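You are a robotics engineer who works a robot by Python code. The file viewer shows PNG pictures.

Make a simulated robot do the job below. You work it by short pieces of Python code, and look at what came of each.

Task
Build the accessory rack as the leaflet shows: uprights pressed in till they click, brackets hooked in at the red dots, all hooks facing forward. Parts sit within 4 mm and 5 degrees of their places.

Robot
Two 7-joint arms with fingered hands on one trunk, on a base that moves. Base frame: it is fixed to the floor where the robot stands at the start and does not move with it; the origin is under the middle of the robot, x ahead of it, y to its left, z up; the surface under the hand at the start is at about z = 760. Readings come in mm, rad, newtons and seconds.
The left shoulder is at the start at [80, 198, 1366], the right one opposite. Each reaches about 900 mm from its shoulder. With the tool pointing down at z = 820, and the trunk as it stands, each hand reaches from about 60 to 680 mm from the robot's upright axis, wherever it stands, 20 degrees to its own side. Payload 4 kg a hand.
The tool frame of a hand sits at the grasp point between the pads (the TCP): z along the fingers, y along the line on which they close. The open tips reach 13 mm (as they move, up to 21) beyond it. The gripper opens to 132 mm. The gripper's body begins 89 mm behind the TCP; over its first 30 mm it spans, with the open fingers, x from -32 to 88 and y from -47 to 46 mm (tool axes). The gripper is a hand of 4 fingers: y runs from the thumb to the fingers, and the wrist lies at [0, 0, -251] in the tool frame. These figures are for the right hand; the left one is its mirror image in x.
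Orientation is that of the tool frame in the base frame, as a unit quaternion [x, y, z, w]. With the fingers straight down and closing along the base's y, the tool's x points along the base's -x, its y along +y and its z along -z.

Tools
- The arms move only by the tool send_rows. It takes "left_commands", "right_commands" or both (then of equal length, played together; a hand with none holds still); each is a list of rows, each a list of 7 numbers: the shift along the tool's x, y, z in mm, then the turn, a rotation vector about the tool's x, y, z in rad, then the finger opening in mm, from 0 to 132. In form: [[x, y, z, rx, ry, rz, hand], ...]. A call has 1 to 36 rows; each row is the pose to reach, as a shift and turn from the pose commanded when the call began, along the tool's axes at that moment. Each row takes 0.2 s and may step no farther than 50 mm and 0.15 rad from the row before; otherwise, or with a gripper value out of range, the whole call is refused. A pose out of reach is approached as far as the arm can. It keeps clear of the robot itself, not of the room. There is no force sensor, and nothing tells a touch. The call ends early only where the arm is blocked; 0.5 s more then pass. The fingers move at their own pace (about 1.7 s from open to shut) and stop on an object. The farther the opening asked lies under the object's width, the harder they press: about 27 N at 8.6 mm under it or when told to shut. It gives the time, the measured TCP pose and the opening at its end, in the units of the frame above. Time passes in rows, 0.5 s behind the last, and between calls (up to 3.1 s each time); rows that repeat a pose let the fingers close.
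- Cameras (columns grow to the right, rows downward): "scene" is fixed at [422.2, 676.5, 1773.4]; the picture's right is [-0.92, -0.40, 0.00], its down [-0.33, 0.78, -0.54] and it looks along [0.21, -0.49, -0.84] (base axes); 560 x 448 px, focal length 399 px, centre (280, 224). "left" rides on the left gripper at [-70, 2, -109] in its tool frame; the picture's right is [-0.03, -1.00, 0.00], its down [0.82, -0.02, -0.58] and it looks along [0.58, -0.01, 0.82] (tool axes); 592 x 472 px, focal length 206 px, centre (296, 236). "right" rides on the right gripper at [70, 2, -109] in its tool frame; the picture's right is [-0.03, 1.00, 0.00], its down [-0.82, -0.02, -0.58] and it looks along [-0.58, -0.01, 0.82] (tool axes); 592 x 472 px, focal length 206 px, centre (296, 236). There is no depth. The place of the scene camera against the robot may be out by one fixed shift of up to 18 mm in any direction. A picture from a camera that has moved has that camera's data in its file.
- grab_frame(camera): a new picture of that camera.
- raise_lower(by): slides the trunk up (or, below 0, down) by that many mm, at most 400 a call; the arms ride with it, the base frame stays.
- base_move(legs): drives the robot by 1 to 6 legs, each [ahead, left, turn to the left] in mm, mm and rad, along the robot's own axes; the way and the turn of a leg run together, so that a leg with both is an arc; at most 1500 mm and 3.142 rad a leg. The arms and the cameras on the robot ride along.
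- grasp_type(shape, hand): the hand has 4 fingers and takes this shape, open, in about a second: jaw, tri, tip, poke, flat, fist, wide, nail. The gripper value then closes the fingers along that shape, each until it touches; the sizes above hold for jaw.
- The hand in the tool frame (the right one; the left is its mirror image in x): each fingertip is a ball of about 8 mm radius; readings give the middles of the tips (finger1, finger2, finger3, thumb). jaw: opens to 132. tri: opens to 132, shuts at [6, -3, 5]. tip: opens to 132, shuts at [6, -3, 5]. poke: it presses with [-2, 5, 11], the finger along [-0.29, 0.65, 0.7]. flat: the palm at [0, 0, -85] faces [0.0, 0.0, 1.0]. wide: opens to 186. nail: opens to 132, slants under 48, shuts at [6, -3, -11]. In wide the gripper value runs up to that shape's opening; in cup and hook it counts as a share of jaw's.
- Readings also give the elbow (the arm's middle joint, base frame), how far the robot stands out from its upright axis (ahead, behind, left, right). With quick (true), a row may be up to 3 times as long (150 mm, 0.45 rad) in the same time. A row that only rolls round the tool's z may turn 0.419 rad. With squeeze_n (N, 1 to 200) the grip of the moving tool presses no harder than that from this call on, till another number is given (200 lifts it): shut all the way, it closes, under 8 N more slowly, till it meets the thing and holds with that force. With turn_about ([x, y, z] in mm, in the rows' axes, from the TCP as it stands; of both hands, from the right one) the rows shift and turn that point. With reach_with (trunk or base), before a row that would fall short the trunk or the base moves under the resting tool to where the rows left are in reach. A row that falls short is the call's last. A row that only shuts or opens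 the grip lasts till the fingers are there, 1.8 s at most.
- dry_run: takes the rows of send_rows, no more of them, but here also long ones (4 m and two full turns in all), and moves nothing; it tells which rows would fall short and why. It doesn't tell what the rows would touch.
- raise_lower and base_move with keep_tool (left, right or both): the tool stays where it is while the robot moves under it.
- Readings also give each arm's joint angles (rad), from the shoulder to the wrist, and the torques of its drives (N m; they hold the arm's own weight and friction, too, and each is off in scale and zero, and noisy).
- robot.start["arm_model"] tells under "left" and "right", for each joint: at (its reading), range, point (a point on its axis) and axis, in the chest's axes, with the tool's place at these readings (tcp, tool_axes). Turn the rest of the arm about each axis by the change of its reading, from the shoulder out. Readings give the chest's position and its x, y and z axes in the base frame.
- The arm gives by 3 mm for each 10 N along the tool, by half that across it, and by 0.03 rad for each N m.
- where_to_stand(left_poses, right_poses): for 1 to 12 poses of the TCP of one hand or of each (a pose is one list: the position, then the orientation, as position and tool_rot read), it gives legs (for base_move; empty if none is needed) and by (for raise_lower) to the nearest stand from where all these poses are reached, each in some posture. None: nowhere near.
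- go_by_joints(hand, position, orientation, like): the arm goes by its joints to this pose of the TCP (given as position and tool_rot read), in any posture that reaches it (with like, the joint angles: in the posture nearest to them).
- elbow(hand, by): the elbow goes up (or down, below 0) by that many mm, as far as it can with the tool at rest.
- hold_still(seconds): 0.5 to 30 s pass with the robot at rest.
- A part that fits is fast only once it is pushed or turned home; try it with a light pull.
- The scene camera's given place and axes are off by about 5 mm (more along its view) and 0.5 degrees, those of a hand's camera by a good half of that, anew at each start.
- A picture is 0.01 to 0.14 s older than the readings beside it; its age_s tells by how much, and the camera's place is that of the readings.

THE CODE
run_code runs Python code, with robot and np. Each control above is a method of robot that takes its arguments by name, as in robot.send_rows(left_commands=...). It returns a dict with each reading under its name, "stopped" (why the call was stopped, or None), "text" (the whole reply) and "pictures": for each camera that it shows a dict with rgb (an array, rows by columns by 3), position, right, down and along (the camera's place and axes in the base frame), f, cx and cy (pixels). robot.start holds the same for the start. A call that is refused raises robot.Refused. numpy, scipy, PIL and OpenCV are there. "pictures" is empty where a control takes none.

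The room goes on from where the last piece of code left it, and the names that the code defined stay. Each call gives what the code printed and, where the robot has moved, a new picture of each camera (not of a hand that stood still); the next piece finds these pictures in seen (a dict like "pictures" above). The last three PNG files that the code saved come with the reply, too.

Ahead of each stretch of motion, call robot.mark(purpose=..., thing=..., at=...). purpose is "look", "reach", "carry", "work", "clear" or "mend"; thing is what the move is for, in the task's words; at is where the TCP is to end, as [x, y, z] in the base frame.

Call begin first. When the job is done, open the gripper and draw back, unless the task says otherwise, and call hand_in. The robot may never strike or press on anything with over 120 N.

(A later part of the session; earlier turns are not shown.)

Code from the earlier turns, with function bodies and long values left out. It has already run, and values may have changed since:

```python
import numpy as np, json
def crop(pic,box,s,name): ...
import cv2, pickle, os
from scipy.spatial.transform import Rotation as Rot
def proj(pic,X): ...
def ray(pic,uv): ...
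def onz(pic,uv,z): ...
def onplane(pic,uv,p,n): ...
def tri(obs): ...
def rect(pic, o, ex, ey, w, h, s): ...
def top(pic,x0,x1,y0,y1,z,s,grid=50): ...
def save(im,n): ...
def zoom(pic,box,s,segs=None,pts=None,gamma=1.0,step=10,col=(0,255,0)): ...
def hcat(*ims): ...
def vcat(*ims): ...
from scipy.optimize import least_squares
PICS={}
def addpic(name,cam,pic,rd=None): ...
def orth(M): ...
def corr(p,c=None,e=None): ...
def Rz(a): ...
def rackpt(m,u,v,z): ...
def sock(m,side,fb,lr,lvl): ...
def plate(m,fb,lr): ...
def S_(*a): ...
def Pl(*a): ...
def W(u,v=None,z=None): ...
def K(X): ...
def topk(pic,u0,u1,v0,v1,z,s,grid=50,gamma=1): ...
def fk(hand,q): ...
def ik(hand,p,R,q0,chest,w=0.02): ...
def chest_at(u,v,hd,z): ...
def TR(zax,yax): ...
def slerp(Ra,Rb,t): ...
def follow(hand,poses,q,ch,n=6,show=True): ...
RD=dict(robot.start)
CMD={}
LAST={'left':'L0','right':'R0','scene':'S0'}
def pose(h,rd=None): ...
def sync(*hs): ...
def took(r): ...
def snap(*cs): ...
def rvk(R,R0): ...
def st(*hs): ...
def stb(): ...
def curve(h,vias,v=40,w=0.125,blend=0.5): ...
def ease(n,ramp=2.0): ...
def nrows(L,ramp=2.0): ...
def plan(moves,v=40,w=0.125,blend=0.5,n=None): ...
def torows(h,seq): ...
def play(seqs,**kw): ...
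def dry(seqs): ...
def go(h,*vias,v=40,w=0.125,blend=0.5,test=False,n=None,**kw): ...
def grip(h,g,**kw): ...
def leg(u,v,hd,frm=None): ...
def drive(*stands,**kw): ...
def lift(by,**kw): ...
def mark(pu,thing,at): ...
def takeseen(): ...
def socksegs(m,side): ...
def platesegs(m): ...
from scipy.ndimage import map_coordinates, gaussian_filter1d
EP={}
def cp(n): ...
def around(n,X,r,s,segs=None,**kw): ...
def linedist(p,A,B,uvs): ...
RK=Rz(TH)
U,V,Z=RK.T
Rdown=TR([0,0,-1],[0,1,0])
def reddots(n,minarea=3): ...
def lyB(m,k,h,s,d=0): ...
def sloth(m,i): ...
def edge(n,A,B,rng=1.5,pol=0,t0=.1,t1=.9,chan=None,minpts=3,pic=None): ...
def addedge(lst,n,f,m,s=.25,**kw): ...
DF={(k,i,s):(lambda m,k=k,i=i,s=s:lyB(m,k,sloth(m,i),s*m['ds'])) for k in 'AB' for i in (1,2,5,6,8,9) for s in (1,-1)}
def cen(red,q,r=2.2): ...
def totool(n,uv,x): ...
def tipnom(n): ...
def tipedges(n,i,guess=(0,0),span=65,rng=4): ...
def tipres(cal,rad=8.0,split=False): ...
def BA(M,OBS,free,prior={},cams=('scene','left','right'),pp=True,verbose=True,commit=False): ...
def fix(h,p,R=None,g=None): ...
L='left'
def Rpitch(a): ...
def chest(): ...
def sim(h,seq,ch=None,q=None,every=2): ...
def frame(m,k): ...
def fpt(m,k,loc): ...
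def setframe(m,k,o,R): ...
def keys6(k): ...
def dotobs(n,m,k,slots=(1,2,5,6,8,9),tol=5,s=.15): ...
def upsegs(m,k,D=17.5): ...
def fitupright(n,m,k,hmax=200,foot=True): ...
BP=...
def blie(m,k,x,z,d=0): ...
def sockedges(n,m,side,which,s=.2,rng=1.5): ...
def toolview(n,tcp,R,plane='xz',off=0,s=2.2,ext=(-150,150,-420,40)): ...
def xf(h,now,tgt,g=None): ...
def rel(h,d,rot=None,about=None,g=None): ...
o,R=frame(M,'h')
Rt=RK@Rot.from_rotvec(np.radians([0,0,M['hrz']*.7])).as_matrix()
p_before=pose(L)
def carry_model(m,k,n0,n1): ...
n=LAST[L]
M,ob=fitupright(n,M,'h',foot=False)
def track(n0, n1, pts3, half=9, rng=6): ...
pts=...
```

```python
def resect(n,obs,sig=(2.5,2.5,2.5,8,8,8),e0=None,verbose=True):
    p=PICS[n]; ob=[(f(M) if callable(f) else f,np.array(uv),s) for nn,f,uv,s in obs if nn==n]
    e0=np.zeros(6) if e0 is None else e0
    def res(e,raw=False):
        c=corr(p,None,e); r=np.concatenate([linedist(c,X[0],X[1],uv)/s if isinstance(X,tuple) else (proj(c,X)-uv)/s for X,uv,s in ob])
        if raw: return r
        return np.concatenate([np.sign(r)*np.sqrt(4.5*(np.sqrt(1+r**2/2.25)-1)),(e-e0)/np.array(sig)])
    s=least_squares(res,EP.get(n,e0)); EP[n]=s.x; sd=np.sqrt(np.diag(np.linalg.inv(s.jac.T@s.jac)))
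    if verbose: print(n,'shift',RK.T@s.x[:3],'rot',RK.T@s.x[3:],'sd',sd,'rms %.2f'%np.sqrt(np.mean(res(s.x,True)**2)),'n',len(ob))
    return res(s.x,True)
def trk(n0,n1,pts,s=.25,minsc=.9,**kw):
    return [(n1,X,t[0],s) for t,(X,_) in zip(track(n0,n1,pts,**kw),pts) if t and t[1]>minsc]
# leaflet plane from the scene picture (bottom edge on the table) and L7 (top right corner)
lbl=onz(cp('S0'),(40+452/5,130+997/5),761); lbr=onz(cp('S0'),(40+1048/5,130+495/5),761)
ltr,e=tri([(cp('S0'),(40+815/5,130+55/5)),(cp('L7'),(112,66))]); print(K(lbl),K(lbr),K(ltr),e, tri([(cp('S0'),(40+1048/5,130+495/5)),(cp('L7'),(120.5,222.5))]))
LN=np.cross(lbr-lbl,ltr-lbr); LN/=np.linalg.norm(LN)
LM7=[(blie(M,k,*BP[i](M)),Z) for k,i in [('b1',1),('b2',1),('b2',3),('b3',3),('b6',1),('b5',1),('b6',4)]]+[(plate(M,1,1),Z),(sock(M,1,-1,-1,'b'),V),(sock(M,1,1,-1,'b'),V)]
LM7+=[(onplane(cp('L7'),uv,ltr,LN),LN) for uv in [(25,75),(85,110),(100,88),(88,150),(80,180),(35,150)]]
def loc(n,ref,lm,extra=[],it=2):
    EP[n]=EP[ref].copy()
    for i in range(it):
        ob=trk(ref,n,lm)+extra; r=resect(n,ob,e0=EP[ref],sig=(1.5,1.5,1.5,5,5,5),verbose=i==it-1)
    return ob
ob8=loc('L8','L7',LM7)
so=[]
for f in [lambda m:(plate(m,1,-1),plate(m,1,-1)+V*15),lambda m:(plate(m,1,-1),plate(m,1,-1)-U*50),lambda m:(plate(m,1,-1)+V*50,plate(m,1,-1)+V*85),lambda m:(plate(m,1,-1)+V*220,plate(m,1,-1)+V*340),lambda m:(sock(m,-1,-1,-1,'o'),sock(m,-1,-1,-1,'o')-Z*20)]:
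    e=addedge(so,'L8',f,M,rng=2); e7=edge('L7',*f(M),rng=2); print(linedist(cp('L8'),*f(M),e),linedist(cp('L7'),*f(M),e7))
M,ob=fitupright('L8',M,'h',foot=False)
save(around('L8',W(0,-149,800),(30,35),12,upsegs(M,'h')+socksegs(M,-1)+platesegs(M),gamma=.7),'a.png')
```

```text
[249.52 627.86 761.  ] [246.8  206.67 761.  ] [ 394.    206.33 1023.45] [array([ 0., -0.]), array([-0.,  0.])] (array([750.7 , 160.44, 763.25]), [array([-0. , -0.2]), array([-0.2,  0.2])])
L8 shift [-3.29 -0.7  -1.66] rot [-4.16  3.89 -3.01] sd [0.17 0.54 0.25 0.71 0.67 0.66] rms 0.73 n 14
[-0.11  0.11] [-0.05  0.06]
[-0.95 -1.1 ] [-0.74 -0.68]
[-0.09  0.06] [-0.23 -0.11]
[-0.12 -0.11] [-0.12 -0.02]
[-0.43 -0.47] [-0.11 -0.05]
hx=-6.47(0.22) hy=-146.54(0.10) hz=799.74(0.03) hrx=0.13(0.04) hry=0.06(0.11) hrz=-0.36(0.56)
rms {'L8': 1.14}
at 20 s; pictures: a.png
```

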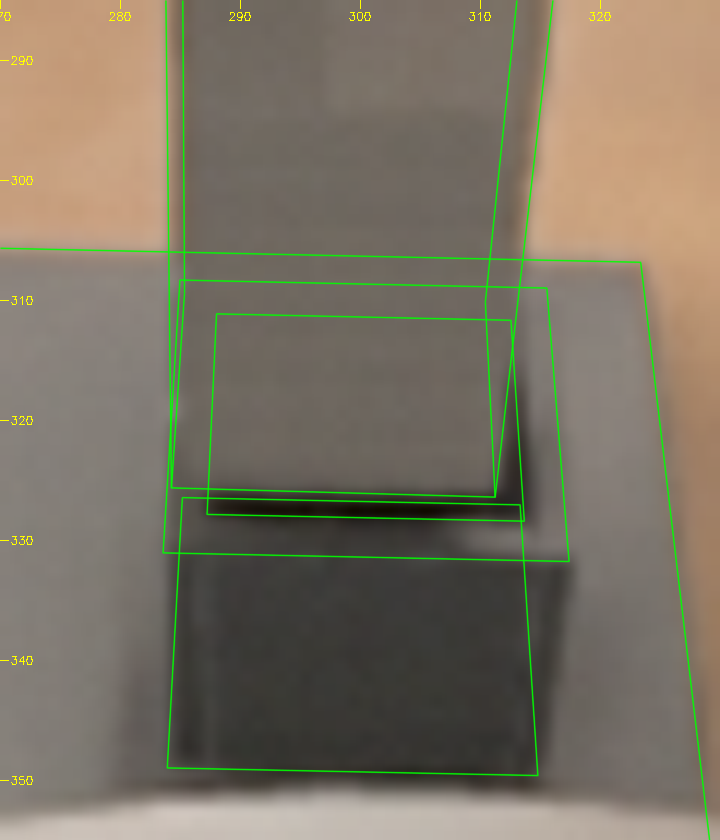

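```python
def Rk(rx=0,ry=0,rz=0): return RK@Rot.from_rotvec(np.radians([rx,ry,rz])).as_matrix()
o,R=frame(M,'h'); cor=o+R@[0,-12.5,0]
Rt=Rk(4,-5,-0.3)
vs=[xf(L,(cor,R),(W(-5.8,-159.3,799.5),Rt)),xf(L,(cor,R),(W(-5.8,-159.3,796.5),Rt)),xf(L,(cor,R),(W(-9.5,-163.6,796.0),Rt)),xf(L,(cor,R),(W(-9.3,-163.4,793),Rt))]
go(L,*vs,v=2.5,w=.04,blend=.15)
snap(L); st(L); print(RD['left_fingertips'])
n=LAST[L]; ob=loc(n,'L7',LM7); carry_model(M,'h','L8',n)
M,ob=fitupright(n,M,'h',foot=False); print('corner',K(fpt(M,'h',[0,-12.5,0])))
save(hcat(around(n,W(0,-149,800),(30,35),12,upsegs(M,'h')+socksegs(M,-1)+platesegs(M),gamma=.7),around(n,W(0,-149,800),(30,35),12,gamma=.7)),'a.png')
```

```text
left at [ -14.73 -153.85  901.5 ] -cmd [ 2.95  0.31 -1.07] rot-cmd [ 0.45 -0.21  0.15] w 24.5 q [-1.06  0.38 -0.03  0.94  0.94  1.33 -0.09]
[[-18.4, 13.4, 4.9], [18.0, 13.3, 3.8], [18.4, -20.4, 4.2], [-17.8, -21.2, 4.0]]
L9 shift [-3.77 -1.56  0.41] rot [-3.91  6.01 -3.34] sd [0.17 0.62 0.28 0.81 0.76 0.78] rms 3.12 n 15
hx=-7.76(0.22) hy=-151.33(0.10) hz=798.01(0.03) hrx=5.00(0.04) hry=-5.39(0.11) hrz=-0.35(0.56)
rms {'L9': 1.28}
corner [  -7.78 -163.78  796.92]
at 22 s; pictures: scene, left, a.png
```

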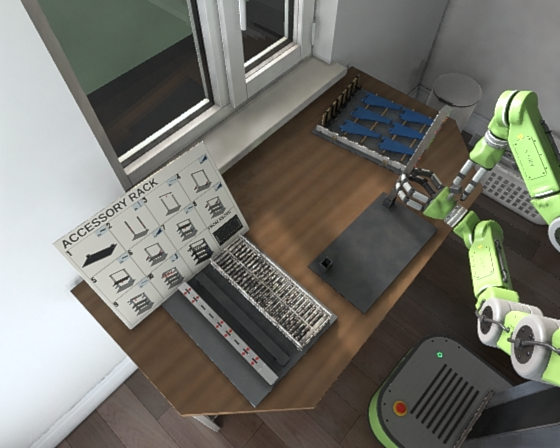

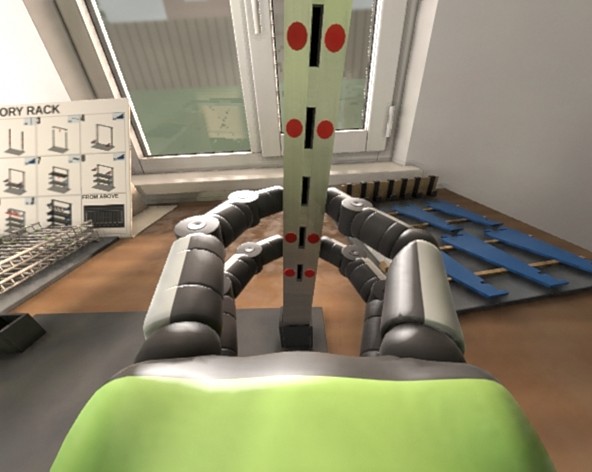

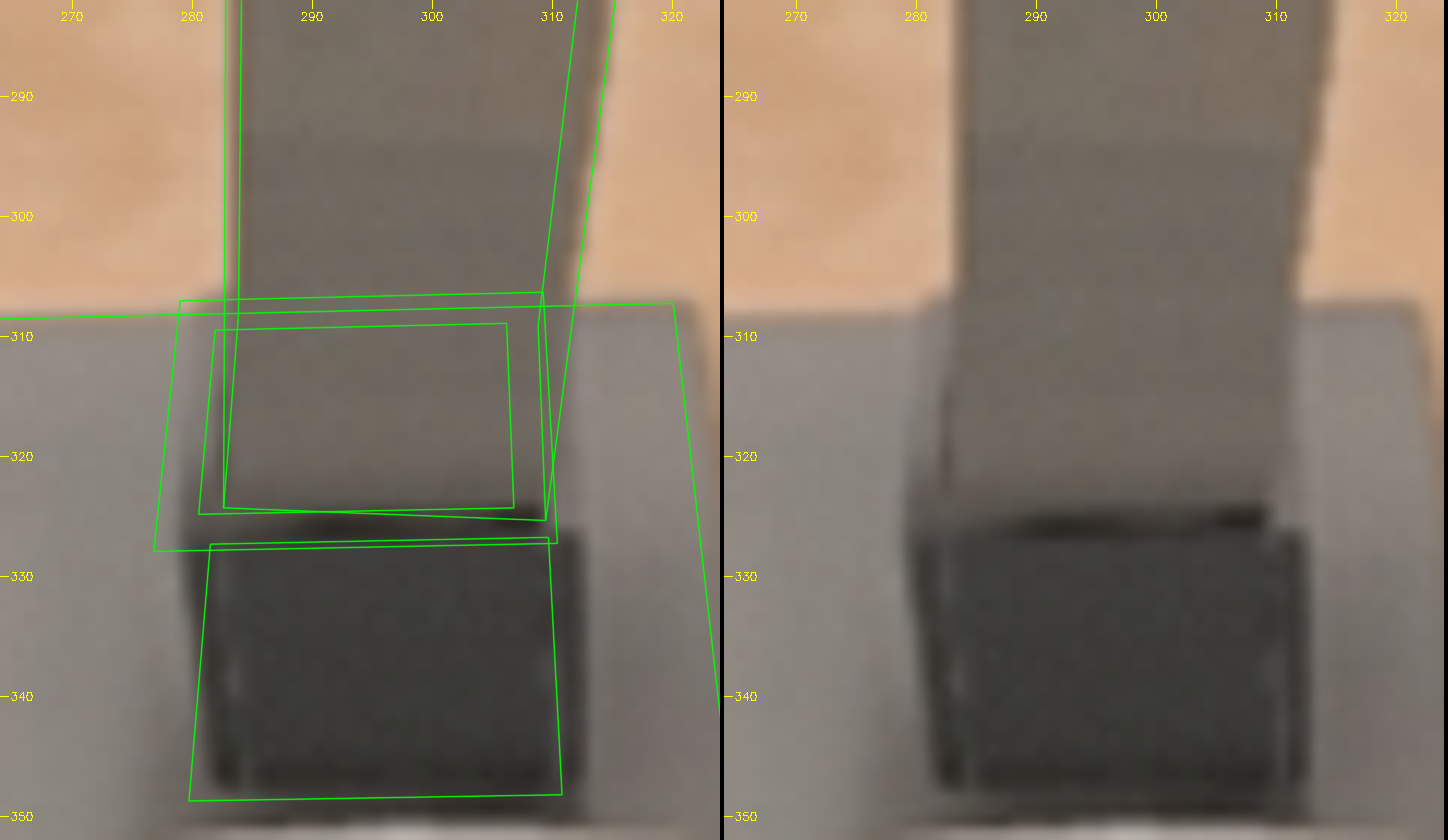

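```python
for t,(X,_) in zip(track('L7','L9',LM7),LM7):
    print(K(X).round(), None if t is None else (t[1].round(2),t[2]))
LMfix=LM7[:7]+LM7[10:]
ob=loc('L9','L7',LMfix)
for t,(X,_) in zip(track('L7','L9',LM7),LM7):
    print(K(X).round(), None if t is None else (t[1].round(2),t[2]))
M,ob=fitupright('L9',M,'h',foot=False); print('corner',K(fpt(M,'h',[0,-12.5,0])))
snap('scene'); n=LAST['scene']
print([t and t[2] for t in track('S2',n,[(plate(M,a,b),Z) for a,b in[(1,1),(-1,1),(-1,-1)]]+[(sock(M,1,1,1,'o'),Z)],half=6,rng=3)])
save(hcat(around('L9',W(0,-149,800),(30,35),12,upsegs(M,'h')+socksegs(M,-1)+platesegs(M),gamma=.7),zoom(cp('L9'),(0,295,60,365),10,socksegs(M,1)+platesegs(M),gamma=.6)),'a.png')
save(zoom(cp('L9'),(0,90,140,245),7),'b.png')
```

```text
[  45. -395.  777.] (np.float32(0.92), array([0.38, 0.17]))
[  59. -478.  777.] (np.float32(0.96), array([0.38, 0.11]))
[  76. -459.  777.] (np.float32(0.96), array([ 1.61, -0.73]))
[  90. -541.  777.] None
[ 219. -537.  777.] (np.float32(0.91), array([-0.62, -0.19]))
[ 204. -453.  777.] (np.float32(0.91), array([ 0.44, -0.11]))
[ 328. -448.  777.] (np.float32(0.95), array([ 1.05, -0.13]))
[ 40. 180. 766.] (np.float32(0.95), array([ 3.11, -1.07]))
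[-11. 135. 766.] (np.float32(0.99), array([-0.41,  0.26]))
[ 14. 135. 766.] (np.float32(0.99), array([-0.2 ,  0.18]))
[ 385.  373. 1005.] (np.float32(0.99), array([-0.03,  0.06]))
[355. 264. 952.] (np.float32(0.98), array([0.06, 0.02]))
[374. 232. 988.] (np.float32(0.99), array([0.21, 0.03]))
[318. 263. 887.] (np.float32(0.99), array([ 0.04, -0.02]))
[289. 284. 836.] (np.float32(0.99), array([-0.11, -0.04]))
[317. 368. 884.] (np.float32(1.0), array([-0.2 ,  0.04]))
L9 shift [-3.98  0.22  0.26] rot [-4.5   5.27 -5.44] sd [0.29 0.78 0.61 0.86 1.28 0.97] rms 1.55 n 12
[  45. -395.  777.] (np.float32(0.92), array([-0.39,  0.29]))
[  59. -478.  777.] (np.float32(0.95), array([0.3 , 0.29]))
[  76. -459.  777.] (np.float32(0.97), array([ 1.25, -0.52]))
[  90. -541.  777.] None
[ 219. -537.  777.] (np.float32(0.91), array([-0.61, -0.14]))
[ 204. -453.  777.] (np.float32(0.91), array([ 0.25, -0.07]))
[ 328. -448.  777.] (np.float32(0.96), array([ 0.49, -0.1 ]))
[ 40. 180. 766.] (np.float32(0.94), array([ 3.11, -1.23]))
[-11. 135. 766.] (np.float32(0.99), array([-1.21,  0.09]))
[ 14. 135. 766.] (np.float32(0.99), array([-0.62, -0.19]))
[ 385.  373. 1005.] (np.float32(0.99), array([0.04, 0.14]))
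[355. 264. 952.] (np.float32(0.99), array([-0.  ,  0.01]))
[374. 232. 988.] (np.float32(0.99), array([0.1 , 0.05]))
[318. 263. 887.] (np.float32(0.99), array([ 0.  , -0.05]))
[289. 284. 836.] (np.float32(0.99), array([-0.13, -0.11]))
[317. 368. 884.] (np.float32(1.0), array([-0.06,  0.02]))
hx=-7.82(0.22) hy=-149.92(0.10) hz=797.94(0.03) hrx=4.96(0.04) hry=-5.44(0.11) hrz=-0.46(0.56)
rms {'L9': 1.28}
corner [  -7.87 -162.37  796.86]
[array([0., 0.]), array([-0.05, -0.01]), array([0.17, 0.1 ]), array([-0.03, -0.  ])]
at 22 s; pictures: a.png, b.png
```

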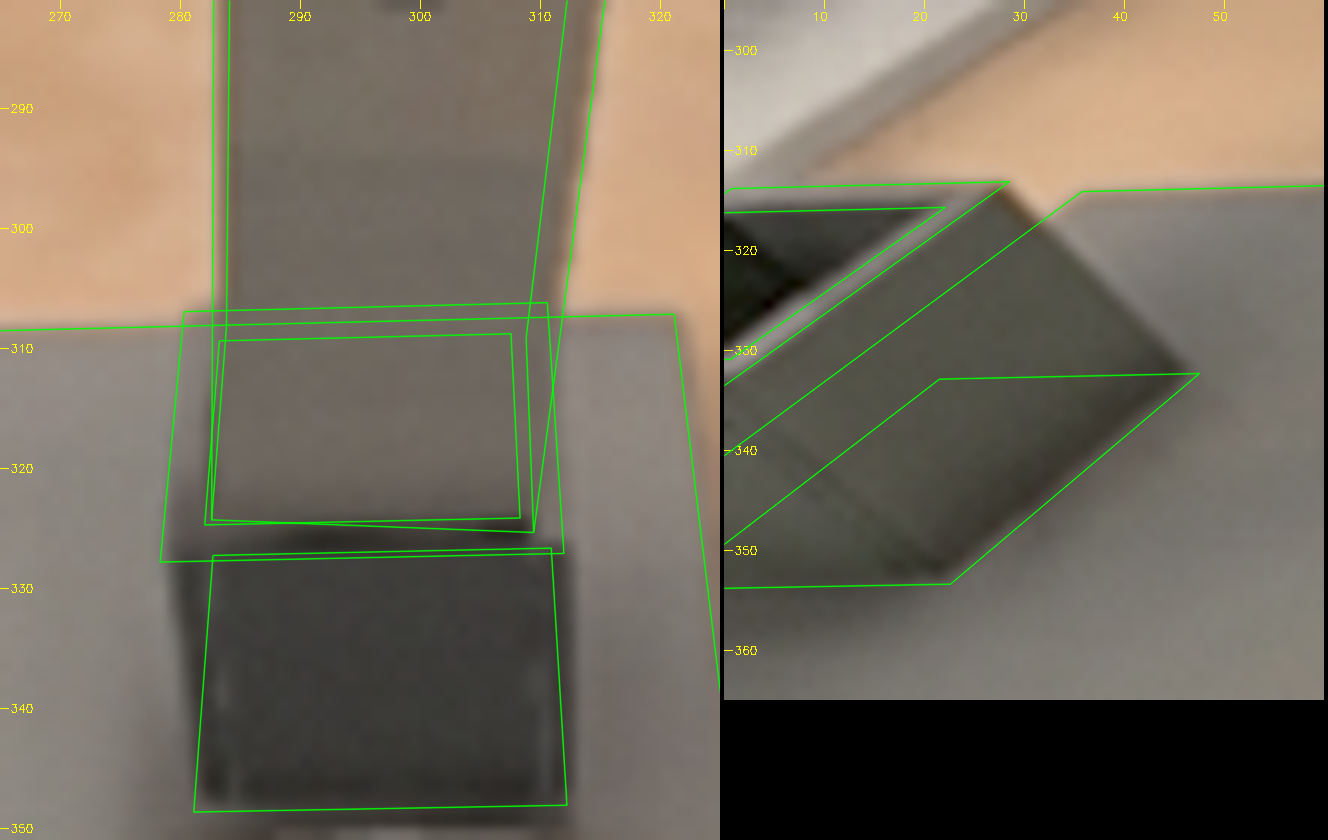

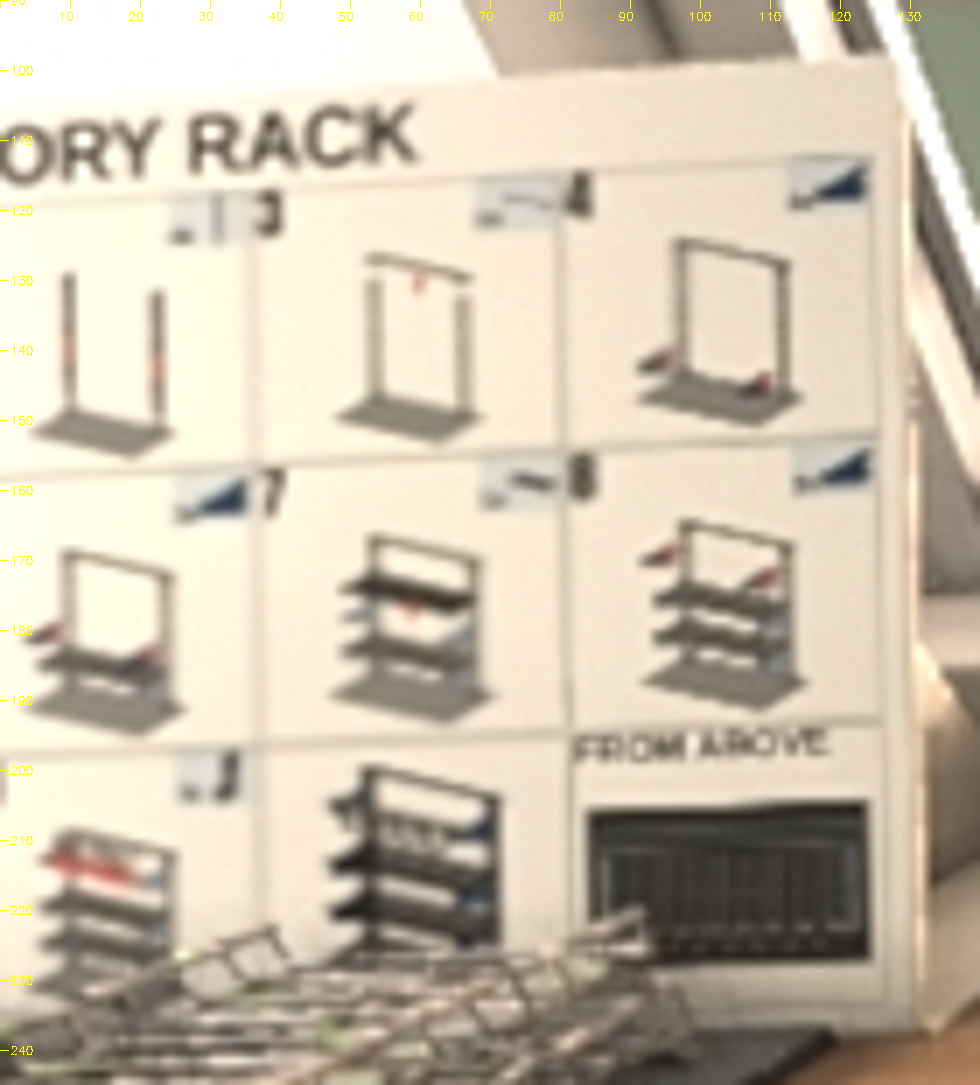

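```python
HIST=[]
_took=took
def took(r):
    _took(r)
    if 'left_joint torques' in r: HIST.append({k:v for k,v in r.items() if k not in('pictures','text')})
    return r
def tq(h): return np.array(RD[h+'_joint torques'])
def wrench(h,t0,at=None):
    q=np.array(RD[h+'_joint angles']); t,_,pts,axs=fk(h,q); c=chest(); t=t if at is None else c[1].T@(at-c[0])
    J=np.c_[np.cross(axs,(t-pts)/1000),axs]; sg=np.array([.4,.6,.6,.4,.15,.15,.1]); pr=np.array([30,30,30,.6,.6,.6])
    x=np.linalg.lstsq(np.r_[J/sg[:,None],np.diag(1/pr)],np.r_[(tq(h)-t0)/sg,np.zeros(6)],rcond=None)[0]
    return RK.T@c[1]@x[:3],RK.T@c[1]@x[3:]   # what the hand exerts
print(tq(L))
cor=W(-7.85,-161.9,796.9); t0=tq(L)
go(L,rel(L,[-1.0,0.3,-0.5],rot=[-2.3,2.7,0],about=cor),v=2,w=.025)
snap(L); st(L); print(tq(L),wrench(L,t0))
n=LAST[L]; ob=loc(n,'L9',LMfix); carry_model(M,'h','L9',n)
M,ob=fitupright(n,M,'h',foot=False); print('corner',K(fpt(M,'h',[0,-12.5,0])))
save(hcat(around(n,W(0,-149,800),(30,35),12,upsegs(M,'h')+socksegs(M,-1)+platesegs(M),gamma=.7),around(n,W(0,-149,800),(30,35),12,gamma=.7)),'a.png')
```

```text
[-0.59 13.43  9.08  5.47 -0.43 -0.49  0.26]
left at [  -8.45 -148.9   900.1 ] -cmd [ 5.26  0.72 -1.92] rot-cmd [ 0.53 -0.17  0.24] w 24.5 q [-1.05  0.35  0.    0.99  1.02  1.29 -0.1 ]
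[-0.11 14.07 11.02  7.52 -1.07 -0.44  0.16] (array([-1.13,  2.82,  5.22]), array([ 0.11,  0.47, -0.47]))
L10 shift [-1.62  0.45 -0.07] rot [-4.65  5.28 -3.59] sd [0.29 0.72 0.53 0.81 1.15 0.87] rms 0.39 n 12
hx=-7.52(0.23) hy=-149.97(0.10) hz=795.01(0.03) hrx=2.52(0.04) hry=-3.03(0.11) hrz=-0.26(0.58)
rms {'L10': 1.1}
corner [  -7.56 -162.45  794.46]
at 24 s; pictures: scene, left, a.png
```

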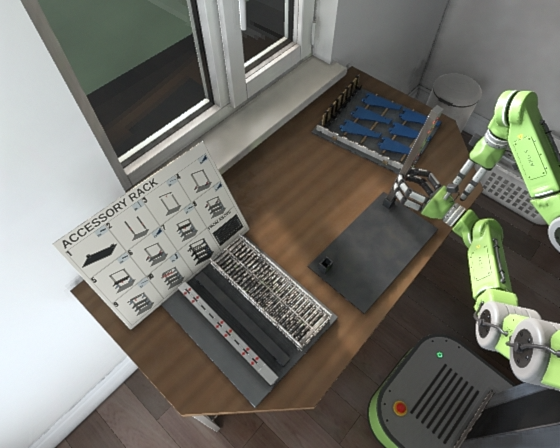

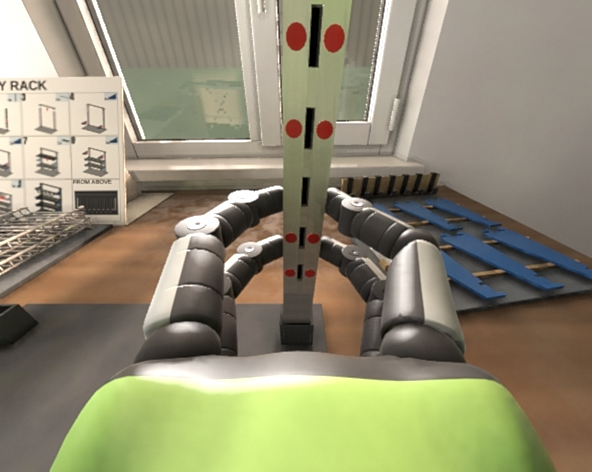

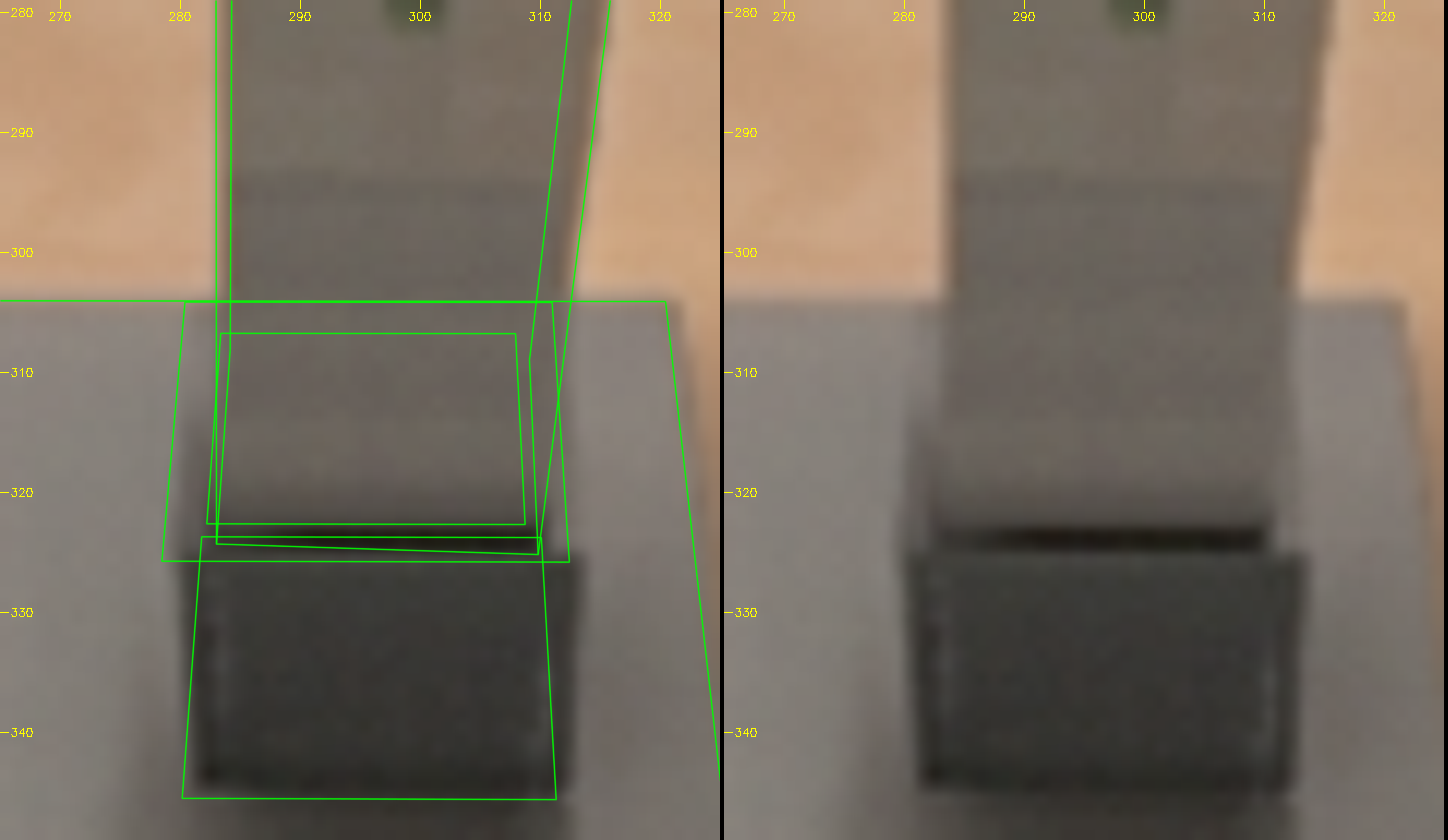

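```python
def look_up(ref,prev,lm,k='h',show=True,c=None):
    snap(L); st(L); n=LAST[L]; loc(n,ref,lm); carry_model(M,k,prev,n)
    m,ob=fitupright(n,M,k,foot=False); M.update(m)
    if show: save(hcat(around(n,c,(30,35),10,upsegs(M,k)+socksegs(M,-1)+socksegs(M,1)+platesegs(M),gamma=.7),around(n,c,(30,35),10,gamma=.7)),'a.png')
    return n
foot=W(1.4,-149.5,796); t0=tq(L)
a=rel(L,[2.2,0.9,-2.5],rot=[-2.3,2.85,0],about=foot)
go(L,a,(a[0]-Z*16,a[1]),v=4,w=.025,blend=.3)
n=look_up('L10','L10',LMfix,c=W(0,-149,800)); print(tq(L),wrench(L,t0))
```

```text
left at [  -2.71 -144.78  883.  ] -cmd [ 3.51 -0.33 -1.05] rot-cmd [ 0.42 -0.08  0.14] w 24.2 q [-1.03  0.35 -0.01  0.97  1.07  1.25 -0.05]
L11 shift [-1.9  -0.03 -0.15] rot [-4.95  5.1  -4.74] sd [0.27 0.7  0.46 0.77 1.03 0.86] rms 0.81 n 12
hx=-8.42(0.23) hy=-150.30(0.10) hz=777.14(0.03) hrx=-0.22(0.04) hry=0.73(0.11) hrz=-0.50(0.61)
rms {'L11': 1.29}
[ 0.46 15.28 10.96  7.76 -1.34 -0.35  0.15] (array([ 1.49, -0.3 ,  0.31]), array([ 0.02, -0.23,  0.18]))
at 26 s; pictures: scene, left, a.png
```

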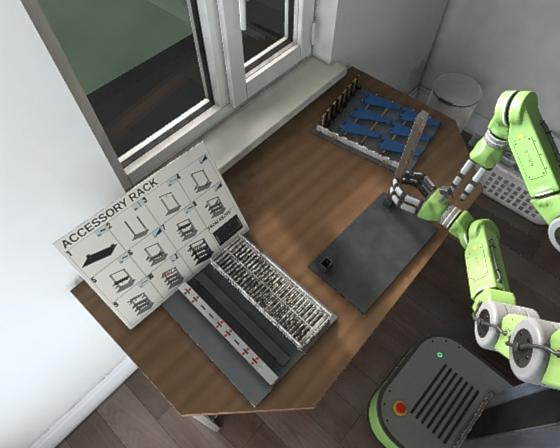

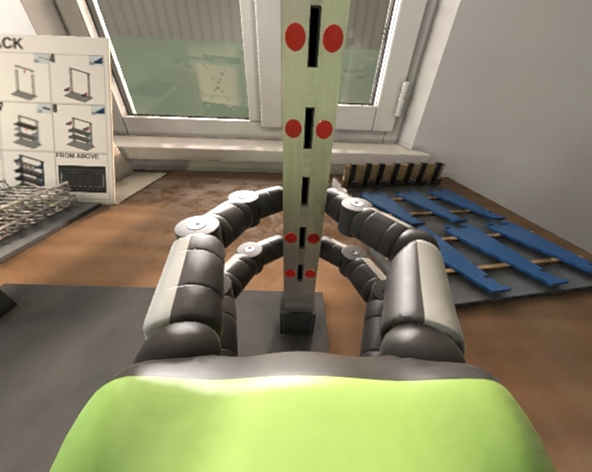

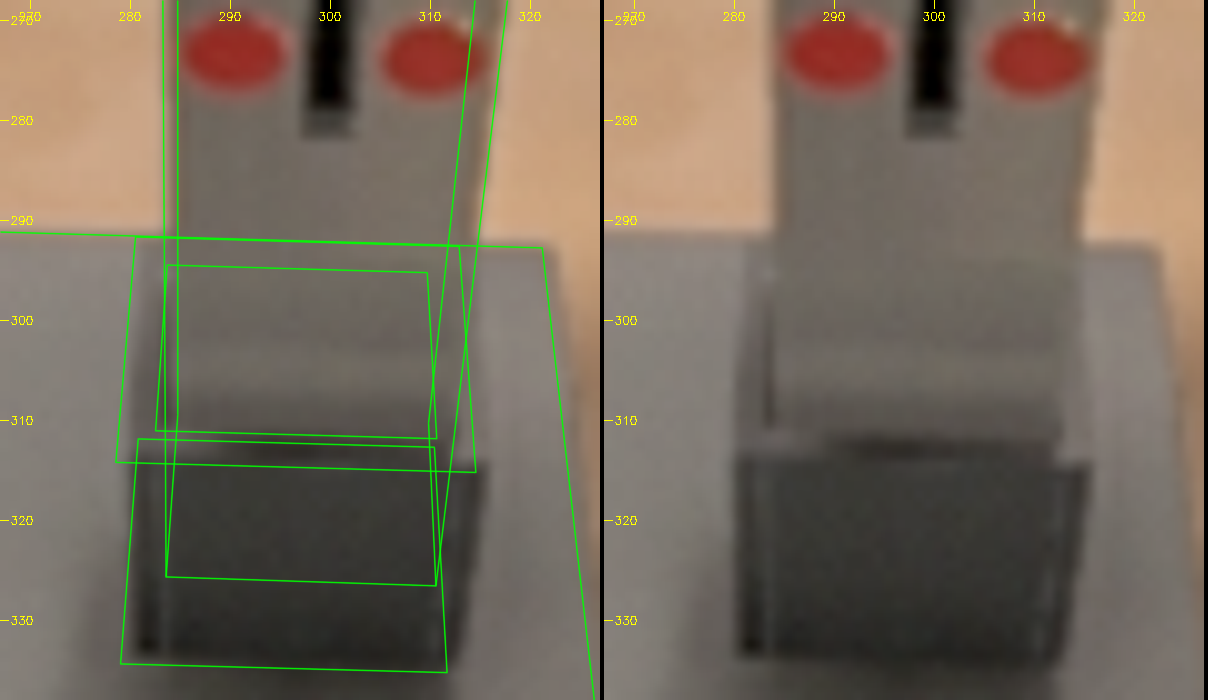

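```python
t0=tq(L)
go(L,rel(L,[0,0,-14],rot=[0.15,-0.5,0],about=W(1.4,-149.5,790)),v=3,w=.025)
n=look_up('L11','L11',LMfix,c=W(0,-149,800)); print(tq(L),wrench(L,t0)); print(reddots(n).round(1))
```

```text
left at [  -3.61 -145.54  871.2 ] -cmd [ 3.43 -0.84  1.2 ] rot-cmd [ 0.18 -0.5   0.21] w 24.7 q [-1.03  0.4  -0.04  0.9   1.02  1.27  0.02]
L12 shift [-3.5   0.13  0.84] rot [-5.52  4.74 -4.55] sd [0.25 0.67 0.45 0.75 0.99 0.84] rms 0.80 n 12
hx=-8.13(0.22) hy=-149.52(0.10) hz=767.61(0.03) hrx=-0.06(0.04) hry=0.21(0.11) hrz=-0.13(0.56)
rms {'L12': 1.05}
[-0.96 10.71  6.92  3.7   0.56 -0.63  0.17] (array([-1.15, -2.69, -9.77]), array([-0.03, -0.01,  0.33]))
[[295.9  35.8 433.9]
 [333.4  37.6 434.8]
 [293.4 127.4 229.7]
 [324.3 128.8 230.6]
 [290.5 237.5  96.9]
 [313.2 238.4  93.7]
 [289.2 273.3  74.3]
 [310.1 274.   67.9]]
at 27 s; pictures: scene, left, a.png
```

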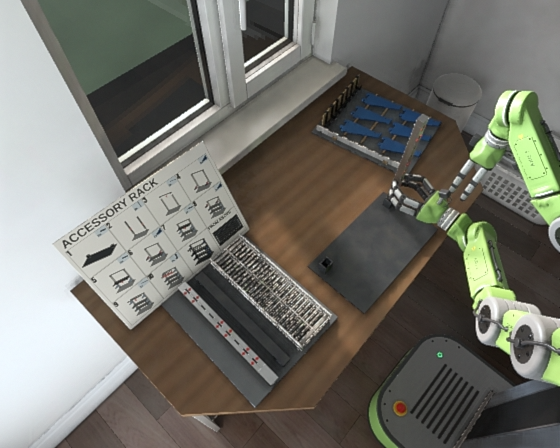

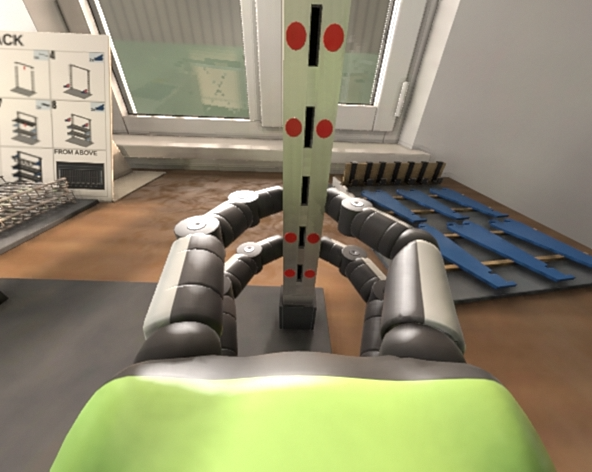

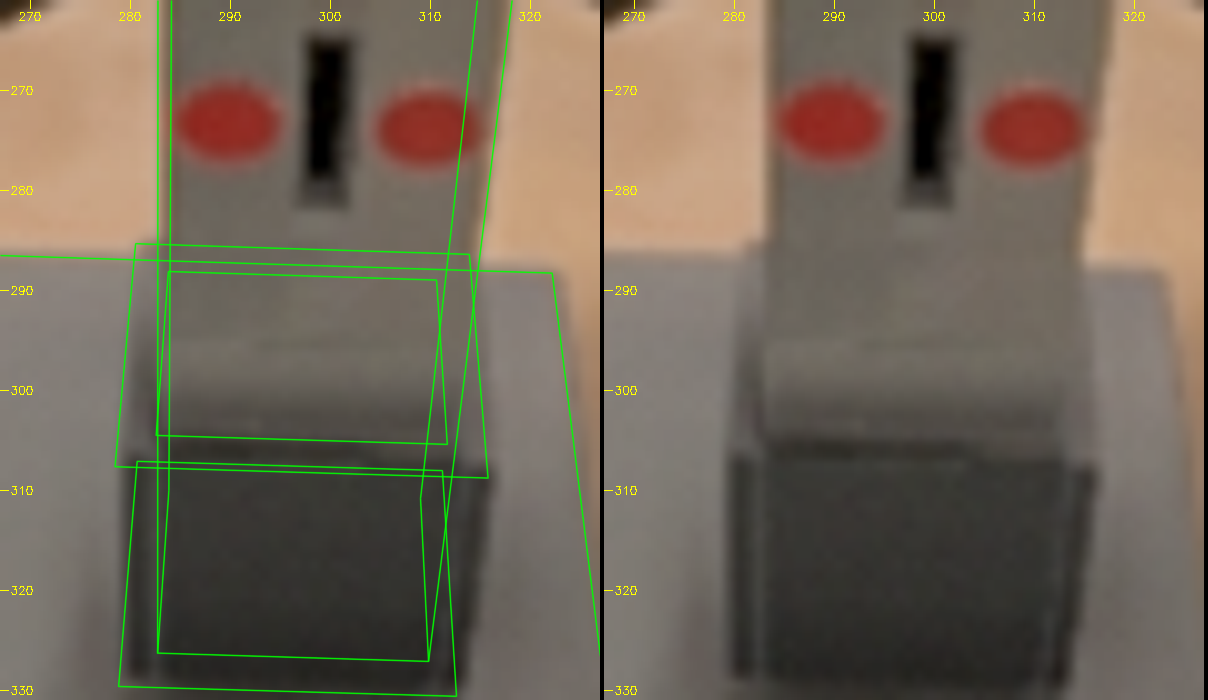

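```python
go(L,rel(L,[0,0,-6]),v=2)
n=look_up('L12','L12',LMfix,c=W(0,-149,800)); print(tq(L),wrench(L,t0)); print(reddots(n).round(1))
```

```text
left at [  -3.67 -145.67  870.9 ] -cmd [ 3.37 -0.97  6.9 ] rot-cmd [-0.01 -0.78  0.3 ] w 24.7 q [-1.03  0.41 -0.05  0.88  1.    1.28  0.04]
L13 shift [-2.57  0.16  1.31] rot [-4.44  6.05 -6.61] sd [0.25 0.67 0.45 0.74 1.   0.84] rms 0.54 n 12
hx=-7.79(0.24) hy=-149.40(0.11) hz=767.87(0.03) hrx=-0.07(0.04) hry=0.05(0.11) hrz=-0.79(0.60)
rms {'L13': 1.89}
[-1.47  7.38  3.52  0.19  2.29 -1.34  0.25] (array([  1.81,  -6.37, -19.68]), array([-0.11, -0.1 ,  0.5 ]))
[[296.3  34.8 423.5]
 [333.9  36.8 425.7]
 [293.7 126.5 227.7]
 [324.5 127.9 230.4]
 [290.2 237.1  93.6]
 [312.9 237.9  93.5]
 [288.4 272.6  76.5]
 [310.1 273.8  72.7]]
at 28 s; pictures: scene, left, a.png
```

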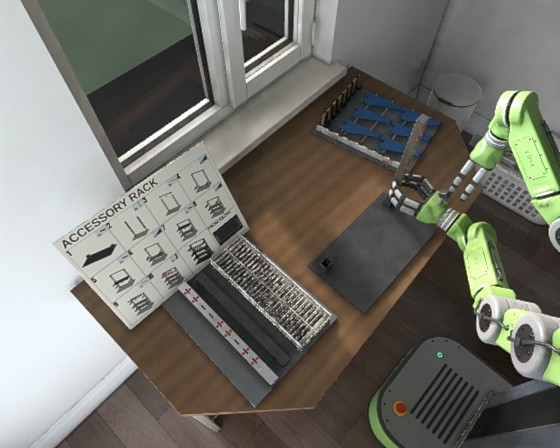

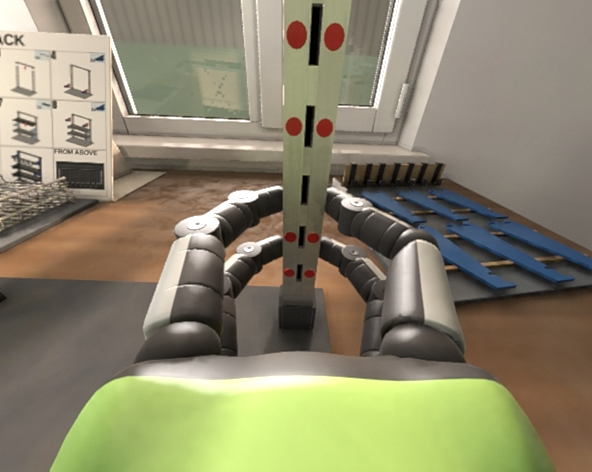

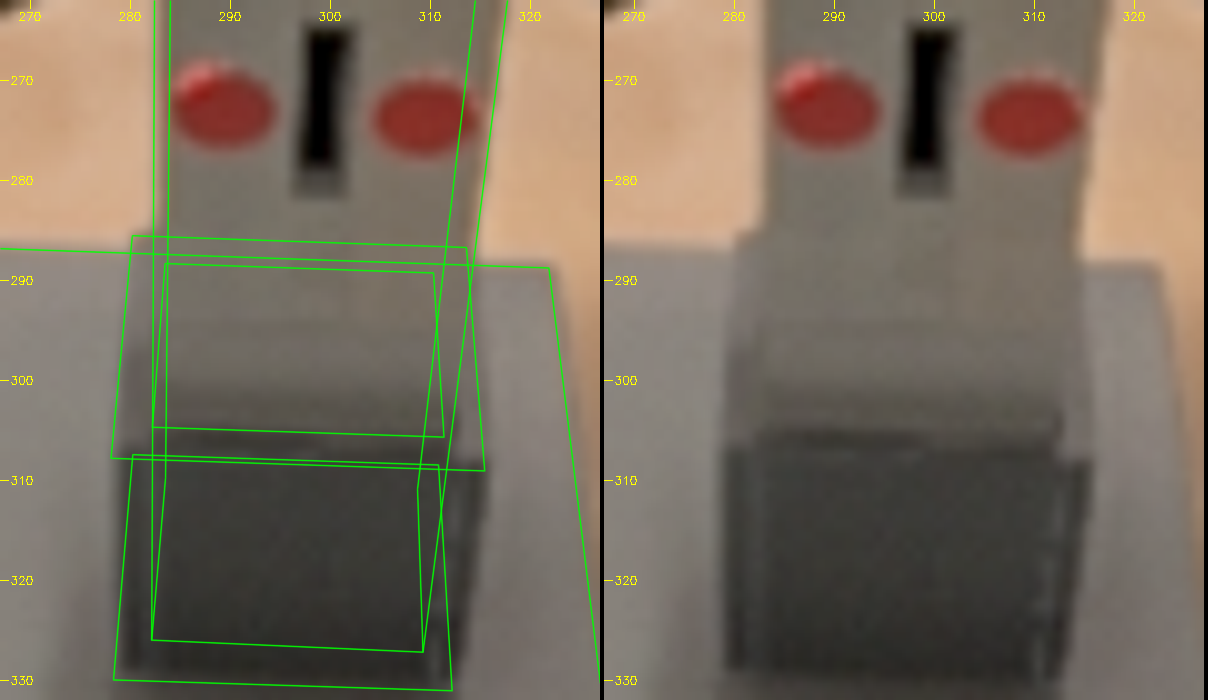

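```python
go(L,rel(L,[0,0,14.5]),v=4)
n=look_up('L12','L13',LMfix,c=W(0,-149,800)); print(tq(L),wrench(L,t0)); print(reddots(n).round(1))
```

```text
left at [  -2.98 -145.2   871.6 ] -cmd [ 4.05 -0.51 -6.9 ] rot-cmd [ 0.43 -0.04  0.06] w 24.8 q [-1.03  0.37 -0.02  0.93  1.04  1.26 -0.01]
L14 shift [-2.7  -0.09  0.18] rot [-5.51  6.36 -5.35] sd [0.32 0.73 0.52 0.74 1.16 0.93] rms 0.60 n 11
hx=-7.90(0.22) hy=-149.40(0.11) hz=767.76(0.03) hrx=-0.09(0.04) hry=0.19(0.11) hrz=-0.69(0.57)
rms {'L14': 1.55}
[ 1.18 19.43 15.34 11.56 -3.35  0.07  0.09] (array([-1.35,  2.85, 10.2 ]), array([ 0.06, -0.02, -0.15]))
[[294.9  37.7 437.6]
 [332.6  39.2 438.1]
 [293.1 129.2 229. ]
 [324.  130.2 229.3]
 [290.9 238.2  99.7]
 [313.3 239.1  92. ]
 [289.6 273.5  70.9]
 [310.7 274.3  70.3]]
at 30 s; pictures: scene, left, a.png
```

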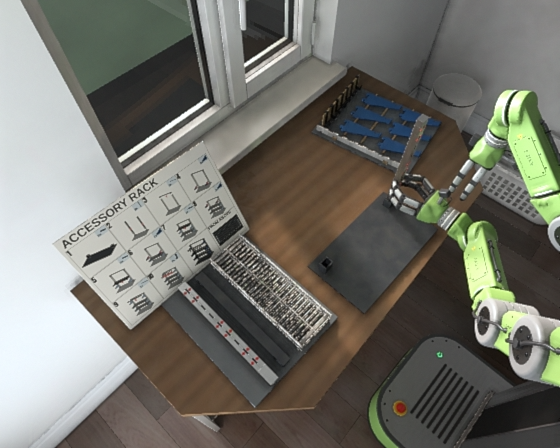

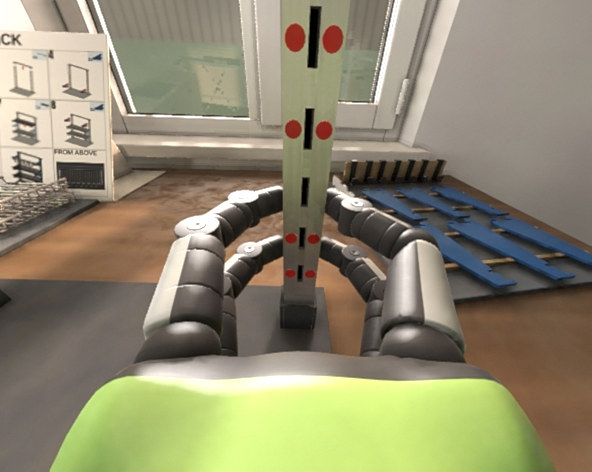

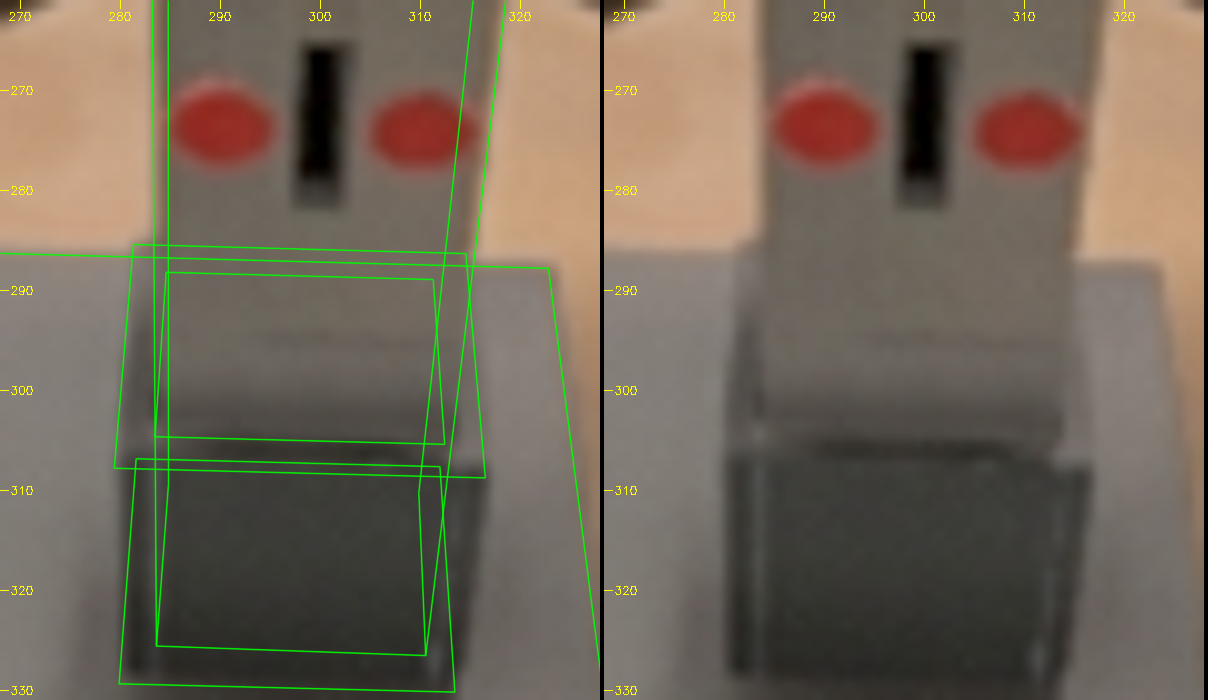

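```python
for a,b in zip(keys6('r'),keys6('h')): M[a]=M[b]
mark('clear','upright',W(-70,-140,885))
go(L,rel(L,[0,0,-5]),v=6); grip(L,42)
sync(L); p0=K(CMD[L][0])
Rb=Rz(np.radians(M['Ba']))@Rdown; gB=K(lyB(M,'B',105,0)); print(gB)
vi=[(W(p0+[-55,0,5]),CMD[L][1]),(W(-60,-20,915),Rpitch(80)),(W(-20,250,925),Rpitch(25),33),(W(gB[0],gB[1],870),Rb),(W(gB[0],gB[1],808),Rb)]
r=go(L,*vi,test=True)
if 'every row' in r['text']:
    mark('reach','upright',W(gB[0],gB[1],781))
    go(L,*vi); snap(L); st(L); n=LAST[L]
    d=reddots(n); print(np.array([K(onz(cp(n),a[:2],M['uz'])) for a in d]).round(1))
    print([K(DF[('B',i,s)](M)).round(1) for i in (6,8,9) for s in (1,-1)])
    save(zoom(cp(n),(170,100,470,340),4,gamma=.7),'a.png')
```

```text
[ -3.95 464.61 784.31]
22 rows: every row is in reach
left fingertips at the last pose, as now bent (base frame): [[630.0, 511.0, 803.0], [597.0, 523.0, 803.0], [576.0, 469.0, 803.0], [610.0, 456.0, 803.0]]
left at [ -4.19 465.23 808.6 ] -cmd [-0.24  0.61  0.6 ] rot-cmd [-0.07 -0.25 -0.06] w 32.3 q [ 0.47  0.4   0.51  0.78  2.44  2.08 -2.75]
[[ 86.2 472.4 784.3]
 [ 86.1 457.7 784.3]
 [ 54.4 472.8 784.3]
 [ 54.3 458.  784.3]
 [ -9.2 473.4 784.3]
 [ -9.4 458.8 784.3]
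 [-41.  473.9 784.3]
 [-41.3 459.1 784.3]]
[array([ 54.4, 471.6, 784.3]), array([ 54.3, 456.8, 784.3]), array([ -9.6, 472.1, 784.3]), array([ -9.7, 457.3, 784.3]), array([-41.6, 472.3, 784.3]), array([-41.7, 457.5, 784.3])]
at 37 s; pictures: scene, left, a.png
```

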